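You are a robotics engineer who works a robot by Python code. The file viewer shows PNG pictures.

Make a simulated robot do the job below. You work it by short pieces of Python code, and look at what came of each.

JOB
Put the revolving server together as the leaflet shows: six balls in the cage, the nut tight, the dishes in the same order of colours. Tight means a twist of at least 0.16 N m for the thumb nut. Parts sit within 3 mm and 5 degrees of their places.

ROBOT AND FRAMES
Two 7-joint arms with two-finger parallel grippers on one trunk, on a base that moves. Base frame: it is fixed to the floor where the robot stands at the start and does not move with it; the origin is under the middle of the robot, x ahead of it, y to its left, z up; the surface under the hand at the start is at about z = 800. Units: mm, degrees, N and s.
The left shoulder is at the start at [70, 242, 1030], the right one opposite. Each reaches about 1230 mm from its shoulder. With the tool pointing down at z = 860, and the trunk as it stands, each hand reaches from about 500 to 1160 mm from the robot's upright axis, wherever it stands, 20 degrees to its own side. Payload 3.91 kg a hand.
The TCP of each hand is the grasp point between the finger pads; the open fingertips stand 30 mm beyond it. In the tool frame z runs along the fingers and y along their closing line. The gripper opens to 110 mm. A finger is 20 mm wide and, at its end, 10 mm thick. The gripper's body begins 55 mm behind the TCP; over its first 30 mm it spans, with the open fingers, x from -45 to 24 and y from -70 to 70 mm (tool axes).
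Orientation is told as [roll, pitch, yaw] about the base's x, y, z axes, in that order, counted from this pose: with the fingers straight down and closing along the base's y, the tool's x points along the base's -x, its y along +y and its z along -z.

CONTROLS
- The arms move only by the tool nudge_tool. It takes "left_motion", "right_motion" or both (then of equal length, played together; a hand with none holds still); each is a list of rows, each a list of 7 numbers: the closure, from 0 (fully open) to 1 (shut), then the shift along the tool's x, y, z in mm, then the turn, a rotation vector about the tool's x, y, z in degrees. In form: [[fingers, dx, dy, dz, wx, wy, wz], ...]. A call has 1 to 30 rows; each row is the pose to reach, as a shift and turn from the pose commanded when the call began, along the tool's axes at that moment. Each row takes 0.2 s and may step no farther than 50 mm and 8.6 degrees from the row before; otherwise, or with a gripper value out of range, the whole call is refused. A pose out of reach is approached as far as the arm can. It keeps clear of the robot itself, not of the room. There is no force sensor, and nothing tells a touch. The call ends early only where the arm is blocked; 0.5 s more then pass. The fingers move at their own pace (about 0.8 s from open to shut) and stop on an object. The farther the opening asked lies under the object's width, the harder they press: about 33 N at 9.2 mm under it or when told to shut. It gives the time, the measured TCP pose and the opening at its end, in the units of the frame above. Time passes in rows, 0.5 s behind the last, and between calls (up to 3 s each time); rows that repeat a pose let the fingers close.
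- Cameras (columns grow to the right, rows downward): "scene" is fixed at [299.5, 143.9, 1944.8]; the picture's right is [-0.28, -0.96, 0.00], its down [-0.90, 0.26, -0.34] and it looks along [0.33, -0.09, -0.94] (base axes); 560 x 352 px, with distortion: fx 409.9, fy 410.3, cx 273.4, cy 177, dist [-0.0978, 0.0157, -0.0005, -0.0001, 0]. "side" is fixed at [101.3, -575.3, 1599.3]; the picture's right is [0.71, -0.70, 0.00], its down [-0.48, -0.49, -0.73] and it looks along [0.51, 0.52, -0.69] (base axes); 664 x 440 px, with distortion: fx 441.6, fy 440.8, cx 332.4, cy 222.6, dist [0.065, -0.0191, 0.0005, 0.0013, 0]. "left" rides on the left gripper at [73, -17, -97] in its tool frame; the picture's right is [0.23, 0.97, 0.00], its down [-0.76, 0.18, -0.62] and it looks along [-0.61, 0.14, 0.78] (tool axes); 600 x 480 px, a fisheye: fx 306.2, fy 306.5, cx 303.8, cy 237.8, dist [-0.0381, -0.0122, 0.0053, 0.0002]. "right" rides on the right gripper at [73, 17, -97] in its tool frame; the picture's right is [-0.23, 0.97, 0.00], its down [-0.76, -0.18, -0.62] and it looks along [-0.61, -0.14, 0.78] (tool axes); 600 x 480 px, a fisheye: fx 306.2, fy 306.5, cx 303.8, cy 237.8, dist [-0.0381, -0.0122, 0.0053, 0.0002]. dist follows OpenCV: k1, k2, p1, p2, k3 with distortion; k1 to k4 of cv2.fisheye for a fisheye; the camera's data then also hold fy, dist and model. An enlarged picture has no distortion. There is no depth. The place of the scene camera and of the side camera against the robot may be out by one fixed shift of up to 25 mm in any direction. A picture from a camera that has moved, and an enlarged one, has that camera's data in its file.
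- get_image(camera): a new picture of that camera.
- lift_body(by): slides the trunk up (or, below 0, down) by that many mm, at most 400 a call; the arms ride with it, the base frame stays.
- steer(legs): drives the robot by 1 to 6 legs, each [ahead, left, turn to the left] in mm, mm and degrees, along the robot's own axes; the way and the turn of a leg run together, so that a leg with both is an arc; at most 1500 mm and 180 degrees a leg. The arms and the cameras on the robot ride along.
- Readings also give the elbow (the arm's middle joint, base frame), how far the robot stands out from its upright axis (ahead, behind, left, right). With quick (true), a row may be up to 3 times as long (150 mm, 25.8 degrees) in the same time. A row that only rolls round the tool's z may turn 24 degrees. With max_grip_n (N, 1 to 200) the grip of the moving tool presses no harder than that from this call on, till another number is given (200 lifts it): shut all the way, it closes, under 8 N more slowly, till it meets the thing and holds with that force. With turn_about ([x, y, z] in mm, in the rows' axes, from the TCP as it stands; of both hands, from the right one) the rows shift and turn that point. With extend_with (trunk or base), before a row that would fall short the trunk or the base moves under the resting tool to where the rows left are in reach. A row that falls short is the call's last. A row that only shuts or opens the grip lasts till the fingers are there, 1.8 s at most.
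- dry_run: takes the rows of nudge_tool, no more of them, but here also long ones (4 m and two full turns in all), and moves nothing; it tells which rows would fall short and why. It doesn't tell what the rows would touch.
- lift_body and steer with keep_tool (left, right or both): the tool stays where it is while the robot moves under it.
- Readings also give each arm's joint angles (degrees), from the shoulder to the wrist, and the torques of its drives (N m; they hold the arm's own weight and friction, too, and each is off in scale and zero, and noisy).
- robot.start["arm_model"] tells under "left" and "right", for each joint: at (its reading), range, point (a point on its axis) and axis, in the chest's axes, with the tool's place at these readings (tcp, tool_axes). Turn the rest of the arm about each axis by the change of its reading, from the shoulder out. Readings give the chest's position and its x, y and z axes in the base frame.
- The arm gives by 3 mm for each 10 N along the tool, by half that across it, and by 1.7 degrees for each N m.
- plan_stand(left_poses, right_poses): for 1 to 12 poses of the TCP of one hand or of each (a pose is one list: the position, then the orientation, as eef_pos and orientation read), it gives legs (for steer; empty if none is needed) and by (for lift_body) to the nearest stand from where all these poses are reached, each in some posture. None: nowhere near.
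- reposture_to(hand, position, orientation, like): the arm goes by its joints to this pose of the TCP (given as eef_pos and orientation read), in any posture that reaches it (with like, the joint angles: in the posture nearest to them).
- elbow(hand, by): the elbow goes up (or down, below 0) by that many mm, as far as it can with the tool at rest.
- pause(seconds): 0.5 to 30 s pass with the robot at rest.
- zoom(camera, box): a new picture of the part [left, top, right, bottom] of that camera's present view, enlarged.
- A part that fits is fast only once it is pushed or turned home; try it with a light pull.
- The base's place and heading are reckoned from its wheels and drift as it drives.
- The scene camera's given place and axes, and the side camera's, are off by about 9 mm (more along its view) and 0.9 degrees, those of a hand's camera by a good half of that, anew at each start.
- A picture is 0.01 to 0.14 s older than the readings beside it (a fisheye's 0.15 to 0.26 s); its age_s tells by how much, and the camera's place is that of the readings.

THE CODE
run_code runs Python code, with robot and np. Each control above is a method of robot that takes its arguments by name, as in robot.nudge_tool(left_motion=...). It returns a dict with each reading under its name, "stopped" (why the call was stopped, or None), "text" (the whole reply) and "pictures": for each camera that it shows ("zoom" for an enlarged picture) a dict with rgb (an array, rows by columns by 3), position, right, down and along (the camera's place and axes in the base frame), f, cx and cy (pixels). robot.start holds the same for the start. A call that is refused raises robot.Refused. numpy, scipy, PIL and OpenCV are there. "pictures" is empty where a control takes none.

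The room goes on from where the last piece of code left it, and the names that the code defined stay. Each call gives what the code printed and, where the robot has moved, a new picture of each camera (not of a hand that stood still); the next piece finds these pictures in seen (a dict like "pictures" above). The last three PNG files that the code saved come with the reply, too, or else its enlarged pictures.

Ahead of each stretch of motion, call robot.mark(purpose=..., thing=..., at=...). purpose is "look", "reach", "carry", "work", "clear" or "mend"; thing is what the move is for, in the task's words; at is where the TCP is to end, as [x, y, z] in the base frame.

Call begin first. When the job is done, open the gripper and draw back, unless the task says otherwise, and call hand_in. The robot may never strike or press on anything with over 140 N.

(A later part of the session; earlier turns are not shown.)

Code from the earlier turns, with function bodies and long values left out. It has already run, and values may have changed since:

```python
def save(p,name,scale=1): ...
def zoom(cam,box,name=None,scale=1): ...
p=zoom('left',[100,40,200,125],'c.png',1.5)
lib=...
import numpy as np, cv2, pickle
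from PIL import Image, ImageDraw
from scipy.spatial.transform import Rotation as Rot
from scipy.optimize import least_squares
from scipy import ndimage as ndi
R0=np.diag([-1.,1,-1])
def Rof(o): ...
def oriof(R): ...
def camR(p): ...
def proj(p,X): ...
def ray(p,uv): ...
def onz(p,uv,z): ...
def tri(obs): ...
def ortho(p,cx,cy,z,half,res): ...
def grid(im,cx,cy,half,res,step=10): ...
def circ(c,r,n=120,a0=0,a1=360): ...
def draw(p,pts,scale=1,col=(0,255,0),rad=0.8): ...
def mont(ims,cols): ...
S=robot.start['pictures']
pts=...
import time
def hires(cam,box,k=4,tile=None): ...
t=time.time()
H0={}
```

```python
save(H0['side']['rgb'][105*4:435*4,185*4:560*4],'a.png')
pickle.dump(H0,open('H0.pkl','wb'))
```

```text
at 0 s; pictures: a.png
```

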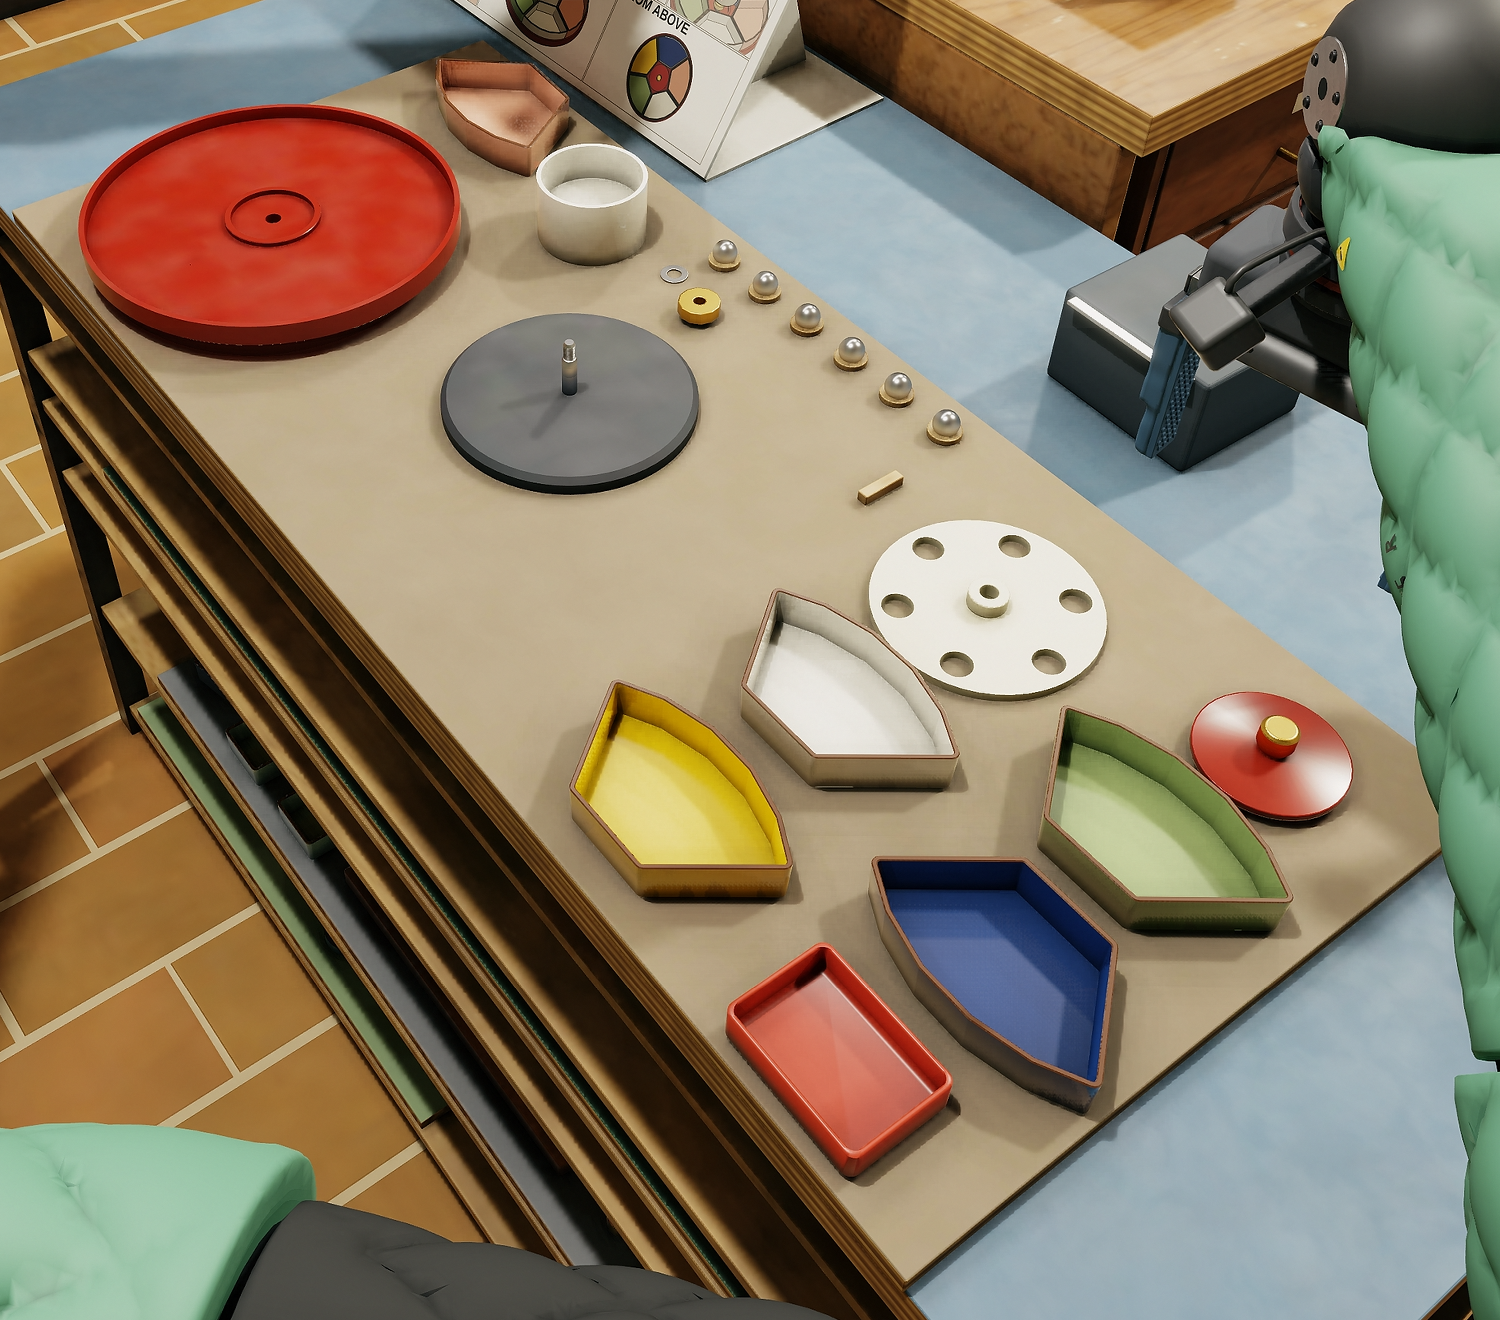

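```python
lib2=r'''
from scipy.sparse import lil_matrix
CAL={'scene':np.zeros(6),'side':np.zeros(6),'left':np.zeros(6),'right':np.zeros(6)}
def fix(p,cal=None,dv=None):
    """camera data corrected by the calibration (shift in camera axes, turn in camera axes)"""
    c=(cal or CAL)[p['cam']]; R=camR(p); q=dict(p)
    pos=p['position']+R@c[:3]; R2=R@Rot.from_rotvec(np.radians(c[3:])).as_matrix()
    if dv is None: dv=p.get('dv')
    if dv is not None:
        pos=pos+dv[:3]; R2=Rot.from_rotvec(np.radians(dv[3:])).as_matrix()@R2
    q['position']=pos; q['right'],q['down'],q['along']=R2.T
    return q
def circ_res(q,c,r,uv):
    P=onz(q,uv,c[2]); a=np.arctan2(P[:,1]-c[1],P[:,0]-c[0])
    e=np.stack([np.cos(a),np.sin(a),0*a],-1); t=np.stack([-np.sin(a),np.cos(a),0*a],-1)
    X=c+r*e; u0=proj(q,X); T=proj(q,X+0.05*t)-u0; T/=np.linalg.norm(T,axis=1,keepdims=True)
    d=uv-u0
    return d[:,0]*T[:,1]-d[:,1]*T[:,0]
def sph_res(q,c,r,uv):
    d=ray(q,uv); v=c-q['position']; L=np.linalg.norm(v)
    return (np.arccos(np.clip(d@v/L,-1,1))-np.arcsin(r/L))*q['f']
def bundle(V,OBS,F,priors=None,fixcal=False,vs=(0.25,0.05),verbose=True,cov=False):
    """V views; OBS list (view,feat,kind,data,sigma px); F feat-> [x,y,z,(r)]"""
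    cams=list(CAL); used=sorted({o[0] for o in OBS}); fe=sorted({o[1] for o in OBS})
    hv=[v for v in used if V[v]['cam'] in('left','right')]
    idx={}; x0=[]
    def add(k,v): idx[k]=slice(len(x0),len(x0)+len(v)); x0.extend(v)
    if not fixcal:
        for c in cams: add(('c',c),CAL[c])
        add('sh',np.zeros(3))
    for v in hv: add(('v',v),V[v].get('dv',np.zeros(6)))
    for f in fe: add(('f',f),F[f])
    x0=np.array(x0,float)
    def res(x,parts=False):
        cal=CAL if fixcal else {c:x[idx[('c',c)]] for c in cams}
        Q={v:fix(V[v],cal,x[idx[('v',v)]] if v in hv else None) for v in used}; out=[]
        for v,f,kind,d,s in OBS:
            g=x[idx[('f',f)]]; q=Q[v]
            if kind=='p': r=(proj(q,g[:3])-d)/s
            elif kind=='c': r=circ_res(q,g[:3],g[3],d)/s*np.sqrt(3/len(d))
            elif kind=='s': r=sph_res(q,g[:3],g[3],d)/s*np.sqrt(3/len(d))
            out.append(r)
        if parts: return out
        if not fixcal:
            sh=x[idx['sh']]; out.append(sh/14)
            for c in ('scene','side'):
                out.append((cal[c][:3]-camR(S[c]).T@sh)/np.array([5,5,9])); out.append(cal[c][3:]/0.55)
            for c in ('left','right'):
                out.append(cal[c][:3]/np.array([3,3,4])); out.append(cal[c][3:]/0.35)
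        for v in hv: out.append(x[idx[('v',v)]]/np.array([vs[0]]*3+[vs[1]]*3))
        out.append((x-x0)[[i for f in fe for i in range(idx[('f',f)].start,idx[('f',f)].stop)]]/100)
        if priors: out.append(np.asarray(priors({**F,**{f:x[idx[('f',f)]] for f in fe}}),float))
        return np.concatenate(out)
    r=least_squares(res,x0,loss='soft_l1',f_scale=2.0,x_scale='jac',max_nfev=40); x=r.x
    if not fixcal:
        for c in cams: CAL[c]=x[idx[('c',c)]].copy()
    for v in hv: V[v]['dv']=x[idx[('v',v)]].copy()
    for f in fe: F[f]=x[idx[('f',f)]].copy()
    C=np.sqrt(np.diag(np.linalg.inv(r.jac.T@r.jac)))
    if verbose:
        print('cost',r.cost)
        if not fixcal:
            for c in cams: print(c,CAL[c],'+-',C[idx[('c',c)]])
        for v in hv: print(v,V[v]['dv'])
        for f in fe: print(f,F[f],'+-',C[idx[('f',f)]])
        for o,rr in zip(OBS,res(x,True)):
            if np.linalg.norm(rr)>2.5: print('  big',o[0],o[1],np.linalg.norm(rr).round(1))
    return r
'''
open('lib2.py','w').write(lib2); exec(lib2)
V={c+'0':H0[c] for c in H0}
off={'scene':(460,340),'side':(740,420),'left':(80,0),'right':(720,0)}
clk={'washer':dict(scene=(496,211),side=(674,274),left=(551,327),right=(1657,635)),
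'nuthole':dict(scene=(559,214),side=(699,300),left=(442,278),right=(1632,607)),
'sptop':dict(scene=(608,350),side=(569,343)),
'hubhole':dict(scene=(977,206.5),side=(988,591.5),right=(1012,429)),
'h1':dict(scene=(933,160),side=(1014,546),right=(1057,569),left=(12,261)),
'h2':dict(scene=(1000,158),side=(1076,601),right=(901,556)),
'h3':dict(scene=(1043,208.5),side=(1049,661),right=(828,403)),
'h4':dict(scene=(1017,264.5),side=(956,664),right=(928,260)),
'h5':dict(scene=(948,268),side=(897,605),right=(1095,288)),
'h6':dict(scene=(906,216),side=(928,548),right=(1151,443),left=(55,177)),
'knob':dict(scene=(1181,124.5),side=(1280,729),right=(426,607)),
'mFR':dict(scene=(1249,51),right=(199,806)),
'mFL':dict(scene=(39,187),left=(1343,743)),
'mNL':dict(scene=(43,735),side=(14,212)),
'mNR':dict(scene=(1394,557),side=(906,1283)),
'leaf':dict(scene=(253,81),left=(875,750),side=(660,78)),
'trayhole':dict(scene=(240,505),side=(273,218)),
}
for i,(a,b,c,d) in enumerate(zip([(504.5,160),(563,153.5),(621,147),(679.5,140.5),(738,133.5),(796,127)],[(725,252),(766,283),(808,316),(852,350),(898,386),(947,423)],[(499,421),(407,402),(323,386),(247,374),(178,363),(116,355)],[(1635,718),(1583,713),(1525,710),(1458,706),(1381,703),(1293,698)])):
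    clk['b%d'%(i+1)]=dict(scene=a,side=b,left=c,right=d)
OBS=[];F={}
for f,o in clk.items():
    ob=[(V[c+'0'],np.array(uv)+off[c]) for c,uv in o.items()]
    F[f]=tri(ob)[0]
    for c,uv in o.items(): OBS.append((c+'0',f,'p',np.array(uv,float)+off[c],1.0 if f[0]!='b' else 2.0))
def pri(F):
    z=[F[k][2] for k in('mFR','mFL','mNL','mNR')]; zb=[F['b%d'%i][2] for i in range(1,7)]; zh=[F['h%d'%i][2] for i in range(1,7)]
    return np.r_[(z-np.mean(z))/0.5,(zb-np.mean(zb))/0.1,(zh-np.mean(zh))/0.1]
r=bundle(V,OBS,F,pri)
```

```text
cost 15.779504813991377
scene [11.34 -1.07 10.01  0.24 -0.14 -0.15] +- [5.2  6.72 5.45 0.29 0.22 0.19]
side [ 6.32 16.6  -4.9  -0.68  0.13 -0.05] +- [5.19 5.43 5.81 0.24 0.23 0.23]
left [ 0.79 -2.65 -2.97  0.18  0.14  0.53] +- [2.79 2.92 3.2  0.29 0.23 0.19]
right [ 1.31  3.16  1.77 -0.02 -0.25  0.05] +- [2.84 2.9  3.16 0.28 0.2  0.18]
left0 [-0.02  0.   -0.    0.01  0.01 -0.  ]
right0 [ 0.02  0.    0.01 -0.    0.   -0.  ]
b1 [883.62  71.28 820.84] +- [3.41 2.63 3.88]
b2 [877.02  26.83 820.83] +- [3.38 2.58 3.88]
b3 [870.57 -17.41 820.83] +- [3.35 2.56 3.88]
b4 [864.1  -61.77 820.84] +- [3.33 2.56 3.88]
b5 [ 857.43 -106.34  820.84] +- [3.32 2.56 3.88]
b6 [ 850.52 -150.79  820.84] +- [3.31 2.59 3.88]
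h1 [ 794.44 -244.33  817.07] +- [3.23 2.66 3.85]
h2 [ 783.39 -295.16  817.07] +- [3.24 2.77 3.85]
h3 [ 733.88 -311.11  817.08] +- [3.16 2.8  3.85]
h4 [ 695.39 -275.99  817.07] +- [3.1  2.7  3.85]
h5 [ 706.64 -225.03  817.07] +- [3.07 2.6  3.85]
h6 [ 756.13 -209.31  817.06] +- [3.13 2.58 3.85]
hubhole [ 745.08 -260.06  826.55] +- [3.14 2.68 3.89]
knob [ 762.62 -430.36  840.98] +- [3.33 3.24 3.91]
leaf [990.14 240.94 844.08] +- [4.02 3.06 4.26]
mFL [967.29 423.55 808.19] +- [4.41 4.09 4.4 ]
mFR [ 823.91 -526.83  808.21] +- [3.91 4.01 4.4 ]
mNL [551.51 486.01 808.21] +- [3.72 4.25 4.38]
mNR [ 409.82 -464.52  808.06] +- [3.67 3.46 4.36]
nuthole [825.22  43.46 825.65] +- [3.22 2.48 3.85]
sptop [696.94  40.23 863.41] +- [3.15 2.56 3.83]
trayhole [666.6  316.42 833.67] +- [3.42 3.38 4.2 ]
washer [847.13  87.49 812.42] +- [3.31 2.56 3.95]
at 0 s; pictures: none, as the robot has not moved
```

```python
lib3=r'''
def _prof(q,u0,N,w,blur=0.8):
    if 'fl' not in q: q['fl']=cv2.GaussianBlur(q['rgb'].astype(np.float32),(0,0),blur)
    s=np.arange(-w-1,w+1.01,0.25)
    P=(u0[:,None,:]+s[None,:,None]*N[:,None,:]).astype(np.float32)
    I=cv2.remap(q['fl'],P[...,0],P[...,1],cv2.INTER_LINEAR,borderMode=cv2.BORDER_REPLICATE)
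    G=(I[:,4:]-I[:,:-4]); return s[2:-2],G
def _peak(s,G,pol,thr):
    if pol is None: M=np.linalg.norm(G,axis=-1)
    else: M=G@(np.asarray(pol,float)/np.linalg.norm(pol))
    M=ndi.gaussian_filter1d(M,2,axis=1)
    k=M.argmax(1); ok=(k>1)&(k<M.shape[1]-2); k=np.clip(k,1,M.shape[1]-2); i=np.arange(len(k))
    a,b,c=M[i,k-1],M[i,k],M[i,k+1]; dk=0.5*(a-c)/np.minimum(a-2*b+c,-1e-6)
    return s[k]+np.clip(dk,-1,1)*0.25, ok&(b>thr)
def cedges(q,c,r,w=5,n=90,pol=None,thr=4,arc=(0,360)):
    a=np.radians(np.linspace(arc[0],arc[1],n,endpoint=False)); e=np.stack([np.cos(a),np.sin(a),0*a],-1); t=np.stack([-np.sin(a),np.cos(a),0*a],-1)
    X=np.asarray(c,float)+r*e; u0=proj(q,X); T=proj(q,X+0.05*t)-u0; T/=np.linalg.norm(T,axis=1,keepdims=True)
    N=np.stack([T[:,1],-T[:,0]],-1); N*=np.sign(np.sum(N*(proj(q,X+0.05*e)-u0),1))[:,None]
    s,G=_prof(q,u0,N,w); d,ok=_peak(s,G,pol,thr); H,W=q['rgb'].shape[:2]
    ok&=(u0[:,0]>w+2)&(u0[:,1]>w+2)&(u0[:,0]<W-w-2)&(u0[:,1]<H-w-2)
    return (u0+d[:,None]*N)[ok]
def cfit(q,c,r,w=5,n=90,pol=None,thr=4,arc=(0,360),fixr=False,it=3,tol=1.0):
    """fit a level circle at height c[2]; gives c, r, inlier edge points, rms px"""
    c=np.array(c,float)
    for i in range(it):
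        uv=cedges(q,c,r,w if i==0 else max(2,w/(2*i)),n,pol,thr,arc)
        if len(uv)<6: return c,r,uv,99
        f=lambda x:circ_res(q,np.r_[x[:2],c[2]],r if fixr else x[2],uv)
        s=least_squares(f,np.r_[c[:2],r],loss='cauchy',f_scale=tol*(1.0 if i==0 else 0.5))
        c[:2]=s.x[:2]
        if not fixr: r=s.x[2]
    e=f(s.x); k=np.abs(e)<tol
    return c,r,uv[k],float(np.sqrt(np.mean(e[k]**2))) if k.any() else 99
def sedges(q,c,r,w=4,n=60,pol=None,thr=3):
    v=c-q['position']; L=np.linalg.norm(v); v=v/L; a1=np.cross(v,[0,0,1.]); a1/=np.linalg.norm(a1); a2=np.cross(v,a1)
    a=np.linspace(0,2*np.pi,n,endpoint=False); e=np.cos(a)[:,None]*a1+np.sin(a)[:,None]*a2; th=np.arcsin(r/L)
    D=lambda t:q['position']+L*(np.cos(t)*v+np.sin(t)*e)
    u0=proj(q,D(th)); N=proj(q,D(th*1.01))-u0; N/=np.linalg.norm(N,axis=1,keepdims=True)
    s,G=_prof(q,u0,N,w); d,ok=_peak(s,G,pol,thr)
    return (u0+d[:,None]*N)[ok]
def sfit(q,c,r,w=4,pol=None,fixr=False,tol=1.0):
    c=np.array(c,float)
    for i in range(3):
        uv=sedges(q,c,r,w if i==0 else max(2,w/2),60,pol)
        if len(uv)<6: return c,r,uv,99
        f=lambda x:sph_res(q,np.r_[x[:2],c[2]],r if fixr else x[2],uv)
        s=least_squares(f,np.r_[c[:2],r],loss='cauchy',f_scale=tol*0.6); c[:2]=s.x[:2]
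        if not fixr: r=s.x[2]
    e=f(s.x); k=np.abs(e)<tol
    return c,r,uv[k],float(np.sqrt(np.mean(e[k]**2))) if k.any() else 99
def crop(q,X,half,scale=1,pts=(),uvs=(),rad=0.8):
    """crop round 3-D point X (half in mm) with overlays"""
    X=np.asarray(X,float); u=proj(q,X); px=np.linalg.norm(proj(q,X+half*np.cross(ray(q,u),q['down'])/np.linalg.norm(np.cross(ray(q,u),q['down'])))-u)
    n=int(scale) if scale>20 else int(2*px*scale); s=n/(2*px)
    M=np.array([[s,0,-(u[0]-px)*s],[0,s,-(u[1]-px)*s]])
    im=Image.fromarray(cv2.warpAffine(q['rgb'],M,(n,n),flags=cv2.INTER_CUBIC)); d=ImageDraw.Draw(im)
    cols=[(0,255,0),(0,255,255),(255,0,255),(0,0,255),(255,255,0),(255,128,0)]
    for j,P in enumerate(pts):
        for a,b in proj(q,np.atleast_2d(P))*s+M[:,2]: d.ellipse([a-rad,b-rad,a+rad,b+rad],fill=cols[j%6])
    for P in uvs:
        for a,b in np.atleast_2d(P)*s+M[:,2]: d.ellipse([a-rad,b-rad,a+rad,b+rad],fill=(255,0,255))
    return np.array(im)
'''
open('lib3.py','w').write(lib3); exec(lib3)
Q={k:fix(v) for k,v in V.items()}
ims=[]
for v,c,z,h in [('scene0',(697,40),825,110),('side0',(697,40),825,110),('scene0',(666,316),834,160),('side0',(666,316),834,160)]:
    ims.append(grid(ortho(Q[v],c[0],c[1],z,h,h/350),c[0],c[1],h,h/350,20))
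save(mont(ims,2),'a.png')
ims=[]
for v,c,z,h in [('scene0',(745,-260),817,80),('right0',(745,-260),817,80),('scene0',(840,120),860,80),('left0',(840,120),860,80)]:
    ims.append(grid(ortho(Q[v],c[0],c[1],z,h,h/350),c[0],c[1],h,h/350,10))
save(mont(ims,2),'b.png')
```

```text
at 0 s; pictures: a.png, b.png
```

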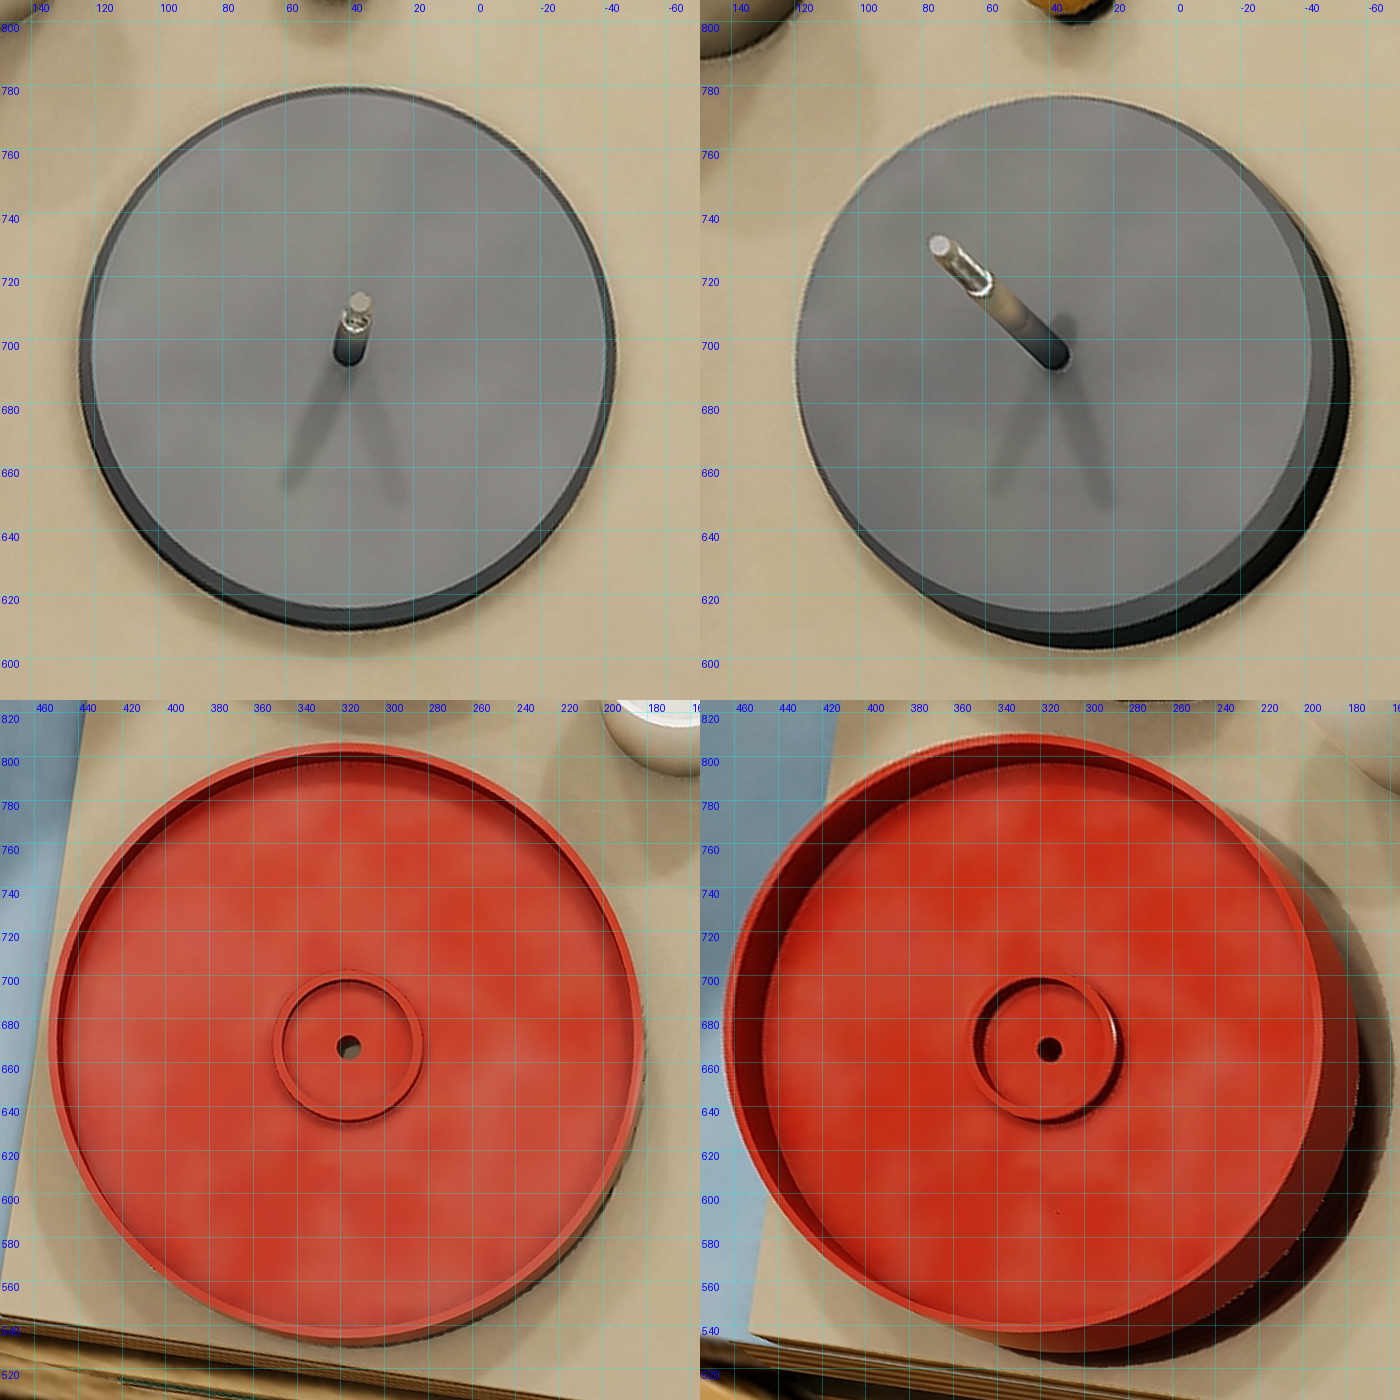

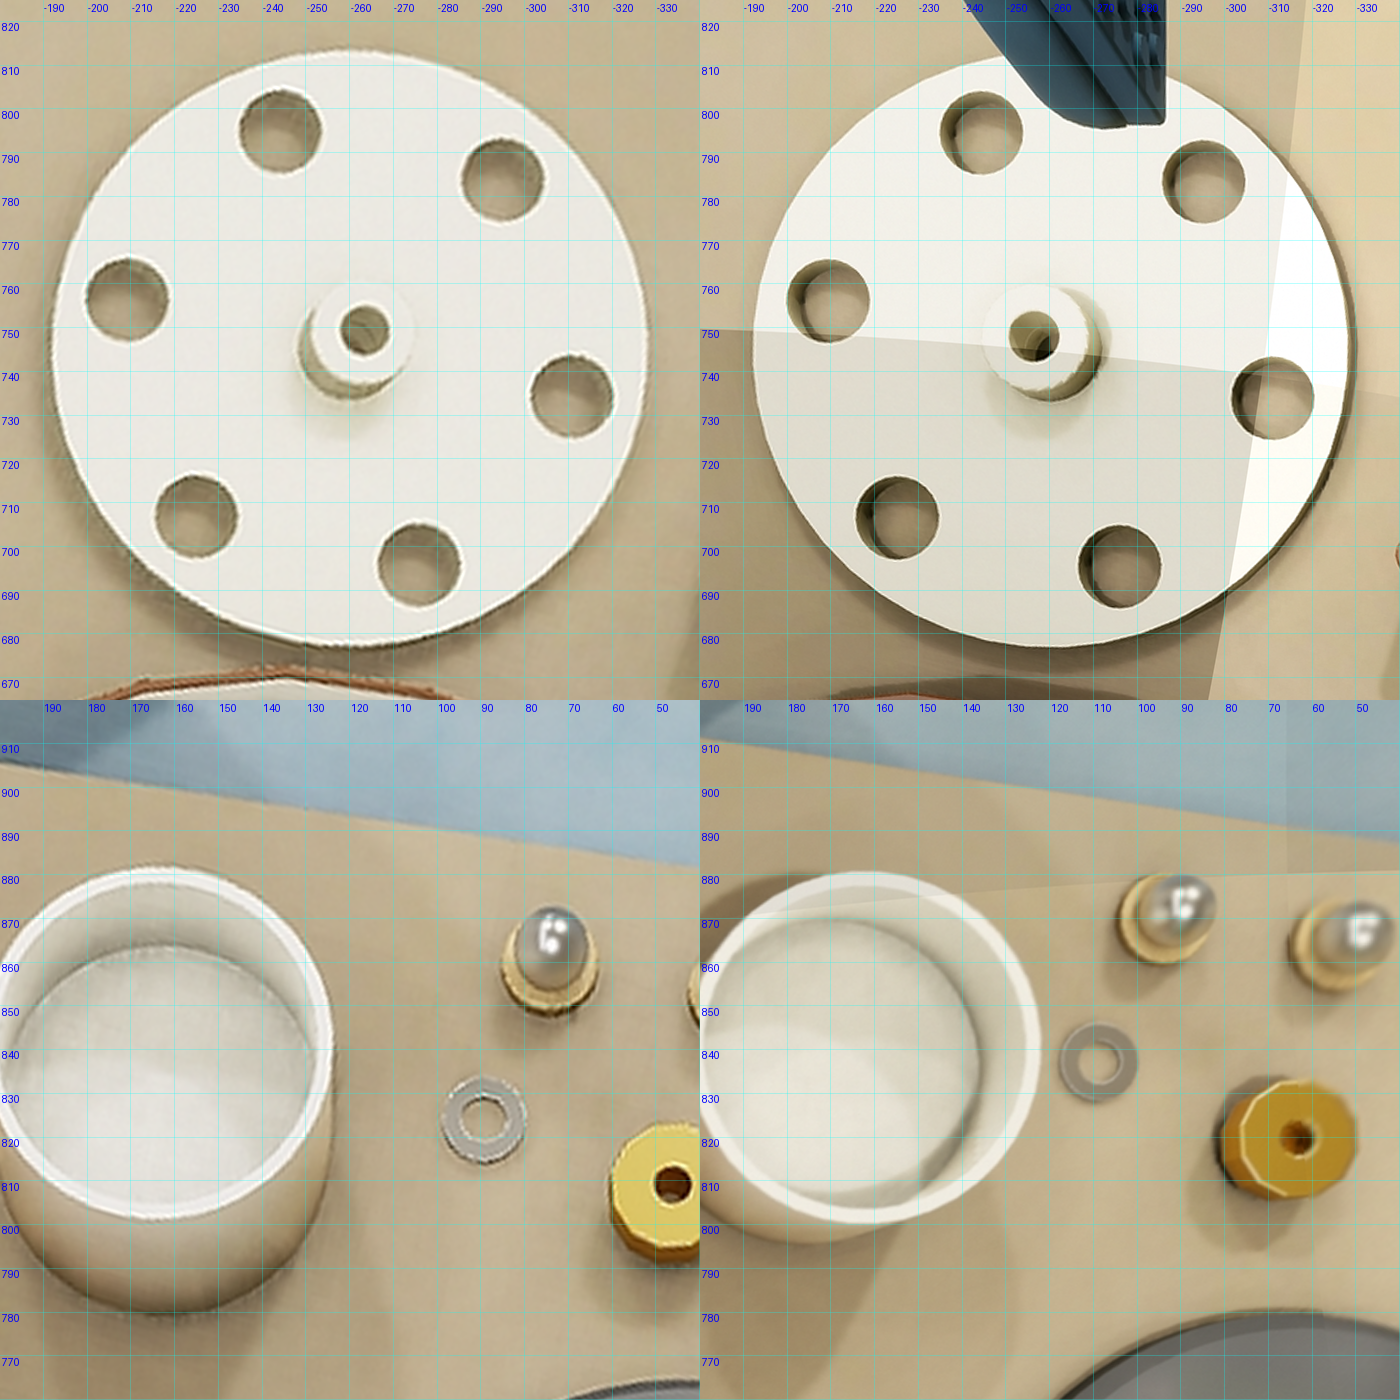

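```python
W_=(-1,-1,-1); B_=(1,1,1)
F.update({'base':np.array([696.9,40.2,823,80.7]),'cage':np.array([745.1,-260.1,817.05,68]),
'cupO':np.array([841.5,163.8,862,40.3]),'cupI':np.array([841.5,163.8,862,37]),
'washO':np.r_[F['washer'],10],'washI':np.r_[F['washer'],5.2],'nutH':np.r_[F['nuthole'],4.2],'hubH':np.r_[F['hubhole'],5.6],
'trayH':np.r_[F['trayhole'],5.6],'spT':np.r_[F['sptop'],3.0],'trayO':np.array([666.6,316.4,846,135]),'trayI':np.array([666.6,316.4,846,131]),
'lid':np.array([762.6,-430.4,821,40.])})
for i in range(1,7): F['H%d'%i]=np.r_[F['h%d'%i],9.5]; F['B%d'%i]=np.r_[F['b%d'%i],9.0]
POL={'base':None,'cage':W_,'cupO':W_,'cupI':B_,'washO':None,'washI':None,'nutH':B_,'hubH':B_,'trayH':(1,0,0),'spT':W_,'trayO':(-1,1,1),'trayI':(1,0,0),'lid':(-1,1,1)}
for i in range(1,7): POL['H%d'%i]=B_
def detect(v,feats,w=4,show=True,size=300):
    q=fix(V[v]); obs=[]; ims=[]
    for f in feats:
        g=F[f]
        if f[0]=='B' and len(f)==2: c,r,uv,e=sfit(q,g[:3],g[3],w); kind='s'
        else: c,r,uv,e=cfit(q,g[:3],g[3],w,pol=POL.get(f)); kind='c'
        print(v,f,'d',(c-g[:3])[:2],'r %.2f n %d rms %.2f'%(r,len(uv),e))
        if len(uv)>=15: obs.append((v,f,kind,uv,0.5 if kind=='c' else 0.8))
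        ims.append(crop(q,g[:3],g[3]*1.5+2,size,uvs=[uv] if len(uv) else []))
    return obs,ims
Hs=['H%d'%i for i in range(1,7)]; Bs=['B%d'%i for i in range(1,7)]
allf=['base','cage','cupO','cupI','washO','washI','nutH','hubH','trayH','spT','trayO','trayI','lid']+Hs+Bs
o1,i1=detect('scene0',allf,size=250); o2,i2=detect('side0',allf,size=250)
o3,i3=detect('left0',['base','cupO','cupI','washO','washI','nutH','trayO','trayI']+Bs,size=250)
o4,i4=detect('right0',['cage','hubH','lid','nutH','washO']+Hs+Bs,size=250)
save(mont(i1,7),'a.png');save(mont(i2,7),'b.png');save(mont(i3+i4,7),'c.png')
```

```text
scene0 base d [ 1.8  -0.23] r 82.03 n 62 rms 0.41
scene0 cage d [0.24 0.18] r 68.01 n 90 rms 0.10
scene0 cupO d [-0.95  0.16] r 40.07 n 90 rms 0.10
scene0 cupI d [-0.96  0.17] r 36.66 n 87 rms 0.14
scene0 washO d [0.   0.01] r 9.47 n 85 rms 0.30
scene0 washI d [ 0.59 -0.06] r 5.22 n 74 rms 0.32
scene0 nutH d [ 0.22 -0.01] r 4.29 n 90 rms 0.10
scene0 hubH d [0.48 0.01] r 5.50 n 90 rms 0.05
scene0 trayH d [0.59 0.06] r 5.54 n 90 rms 0.08
scene0 spT d [ 0.86 -0.08] r 2.90 n 90 rms 0.14
scene0 trayO d [-0.4  -0.41] r 134.64 n 67 rms 0.21
scene0 trayI d [-0.26 -0.34] r 130.53 n 90 rms 0.11
scene0 lid d [0.3  0.91] r 41.60 n 84 rms 0.28
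scene0 H1 d [0.4  0.29] r 9.39 n 90 rms 0.08
scene0 H2 d [0.42 0.27] r 9.40 n 90 rms 0.06
scene0 H3 d [0.4  0.41] r 9.40 n 90 rms 0.09
scene0 H4 d [0.4  0.26] r 9.40 n 90 rms 0.06
scene0 H5 d [0.19 0.16] r 9.41 n 90 rms 0.06
scene0 H6 d [0.24 0.25] r 9.41 n 90 rms 0.07
scene0 B1 d [-0.48  0.59] r 8.96 n 50 rms 0.14
scene0 B2 d [-0.65  0.58] r 8.98 n 47 rms 0.23
scene0 B3 d [-0.8   0.35] r 8.95 n 43 rms 0.23
scene0 B4 d [-0.94  0.17] r 9.01 n 50 rms 0.13
scene0 B5 d [-0.87  0.27] r 9.02 n 51 rms 0.20
scene0 B6 d [-1.    0.33] r 8.85 n 30 rms 0.21
side0 base d [0.15 0.12] r 81.04 n 78 rms 0.22
side0 cage d [0.02 0.03] r 67.98 n 90 rms 0.16
side0 cupO d [-0.7   1.88] r 40.18 n 90 rms 0.15
side0 cupI d [-0.74  1.89] r 36.69 n 90 rms 0.11
side0 washO d [0.18 0.28] r 9.87 n 75 rms 0.17
side0 washI d [0.16 0.42] r 5.34 n 90 rms 0.12
side0 nutH d [-0.57 -0.56] r 4.20 n 90 rms 0.10
side0 hubH d [0.34 0.08] r 5.48 n 90 rms 0.08
side0 trayH d [-0.25  0.09] r 5.49 n 90 rms 0.07
side0 spT d [1.03 0.99] r 2.92 n 90 rms 0.10
side0 trayO d [-1.92 -2.51] r 134.64 n 69 rms 0.35
side0 trayI d [-2.09 -2.71] r 130.63 n 70 rms 0.16
side0 lid d [ 0.11 -0.1 ] r 41.43 n 85 rms 0.27
side0 H1 d [0.08 0.14] r 9.41 n 90 rms 0.09
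side0 H2 d [0.09 0.09] r 9.42 n 90 rms 0.08
side0 H3 d [0.12 0.14] r 9.37 n 90 rms 0.10
side0 H4 d [ 0.11 -0.07] r 9.35 n 90 rms 0.10
side0 H5 d [-0.16 -0.23] r 9.41 n 90 rms 0.07
side0 H6 d [-0.04  0.05] r 9.42 n 90 rms 0.08
side0 B1 d [-3.   -1.66] r 9.14 n 33 rms 0.52
side0 B2 d [-3.33 -1.31] r 9.55 n 34 rms 0.49
side0 B3 d [-3.41 -1.52] r 9.46 n 31 rms 0.41
side0 B4 d [-1.61 -0.3 ] r 8.84 n 43 rms 0.44
side0 B5 d [-1.92 -0.51] r 8.85 n 42 rms 0.53
side0 B6 d [-1.18 -0.25] r 8.97 n 38 rms 0.39
left0 base d [-0.22 -0.72] r 81.61 n 31 rms 0.26
left0 cupO d [-1.36 -0.79] r 40.08 n 90 rms 0.18
left0 cupI d [-1.37 -0.79] r 36.71 n 85 rms 0.19
left0 washO d [-0.53 -0.11] r 10.39 n 67 rms 0.40
left0 washI d [-0.74 -0.33] r 4.89 n 62 rms 0.45
left0 nutH d [0.26 0.32] r 4.07 n 90 rms 0.36
left0 trayO d [ 2.05 -0.73] r 133.54 n 39 rms 0.15
left0 trayI d [ 1.97 -0.74] r 129.49 n 42 rms 0.16
left0 B1 d [-0.21  0.67] r 9.36 n 48 rms 0.32
left0 B2 d [-0.48  0.42] r 9.16 n 52 rms 0.44
left0 B3 d [-0.71  0.53] r 9.41 n 45 rms 0.35
left0 B4 d [-0.78  0.28] r 9.34 n 48 rms 0.37
left0 B5 d [-0.97  0.23] r 9.22 n 48 rms 0.30
left0 B6 d [-0.75  0.06] r 9.10 n 47 rms 0.38
right0 cage d [-0.08 -0.02] r 67.96 n 83 rms 0.22
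right0 hubH d [0.06 0.04] r 5.60 n 90 rms 0.12
right0 lid d [-0.14  0.15] r 41.00 n 89 rms 0.36
right0 nutH d [ 0.48 -0.71] r 3.95 n 90 rms 0.22
right0 washO d [0.61 0.87] r 9.81 n 72 rms 0.38
right0 H1 d [ 0.13 -0.05] r 9.48 n 90 rms 0.11
right0 H2 d [-0.01 -0.01] r 9.47 n 90 rms 0.09
right0 H3 d [0.01 0.15] r 9.46 n 90 rms 0.12
right0 H4 d [0.06 0.02] r 9.47 n 90 rms 0.12
right0 H5 d [-0.06 -0.13] r 9.47 n 90 rms 0.10
right0 H6 d [ 0.04 -0.05] r 9.48 n 90 rms 0.11
right0 B1 d [-0.81 -1.93] r 9.23 n 31 rms 0.50
right0 B2 d [-0.96 -2.62] r 9.41 n 31 rms 0.56
right0 B3 d [-1.42 -1.35] r 9.06 n 24 rms 0.48
right0 B4 d [-0.48  0.16] r 8.98 n 55 rms 0.41
right0 B5 d [-0.68 -0.  ] r 8.97 n 54 rms 0.33
right0 B6 d [-0.64 -0.23] r 8.98 n 58 rms 0.32
at 0 s; pictures: a.png, b.png, c.png
```

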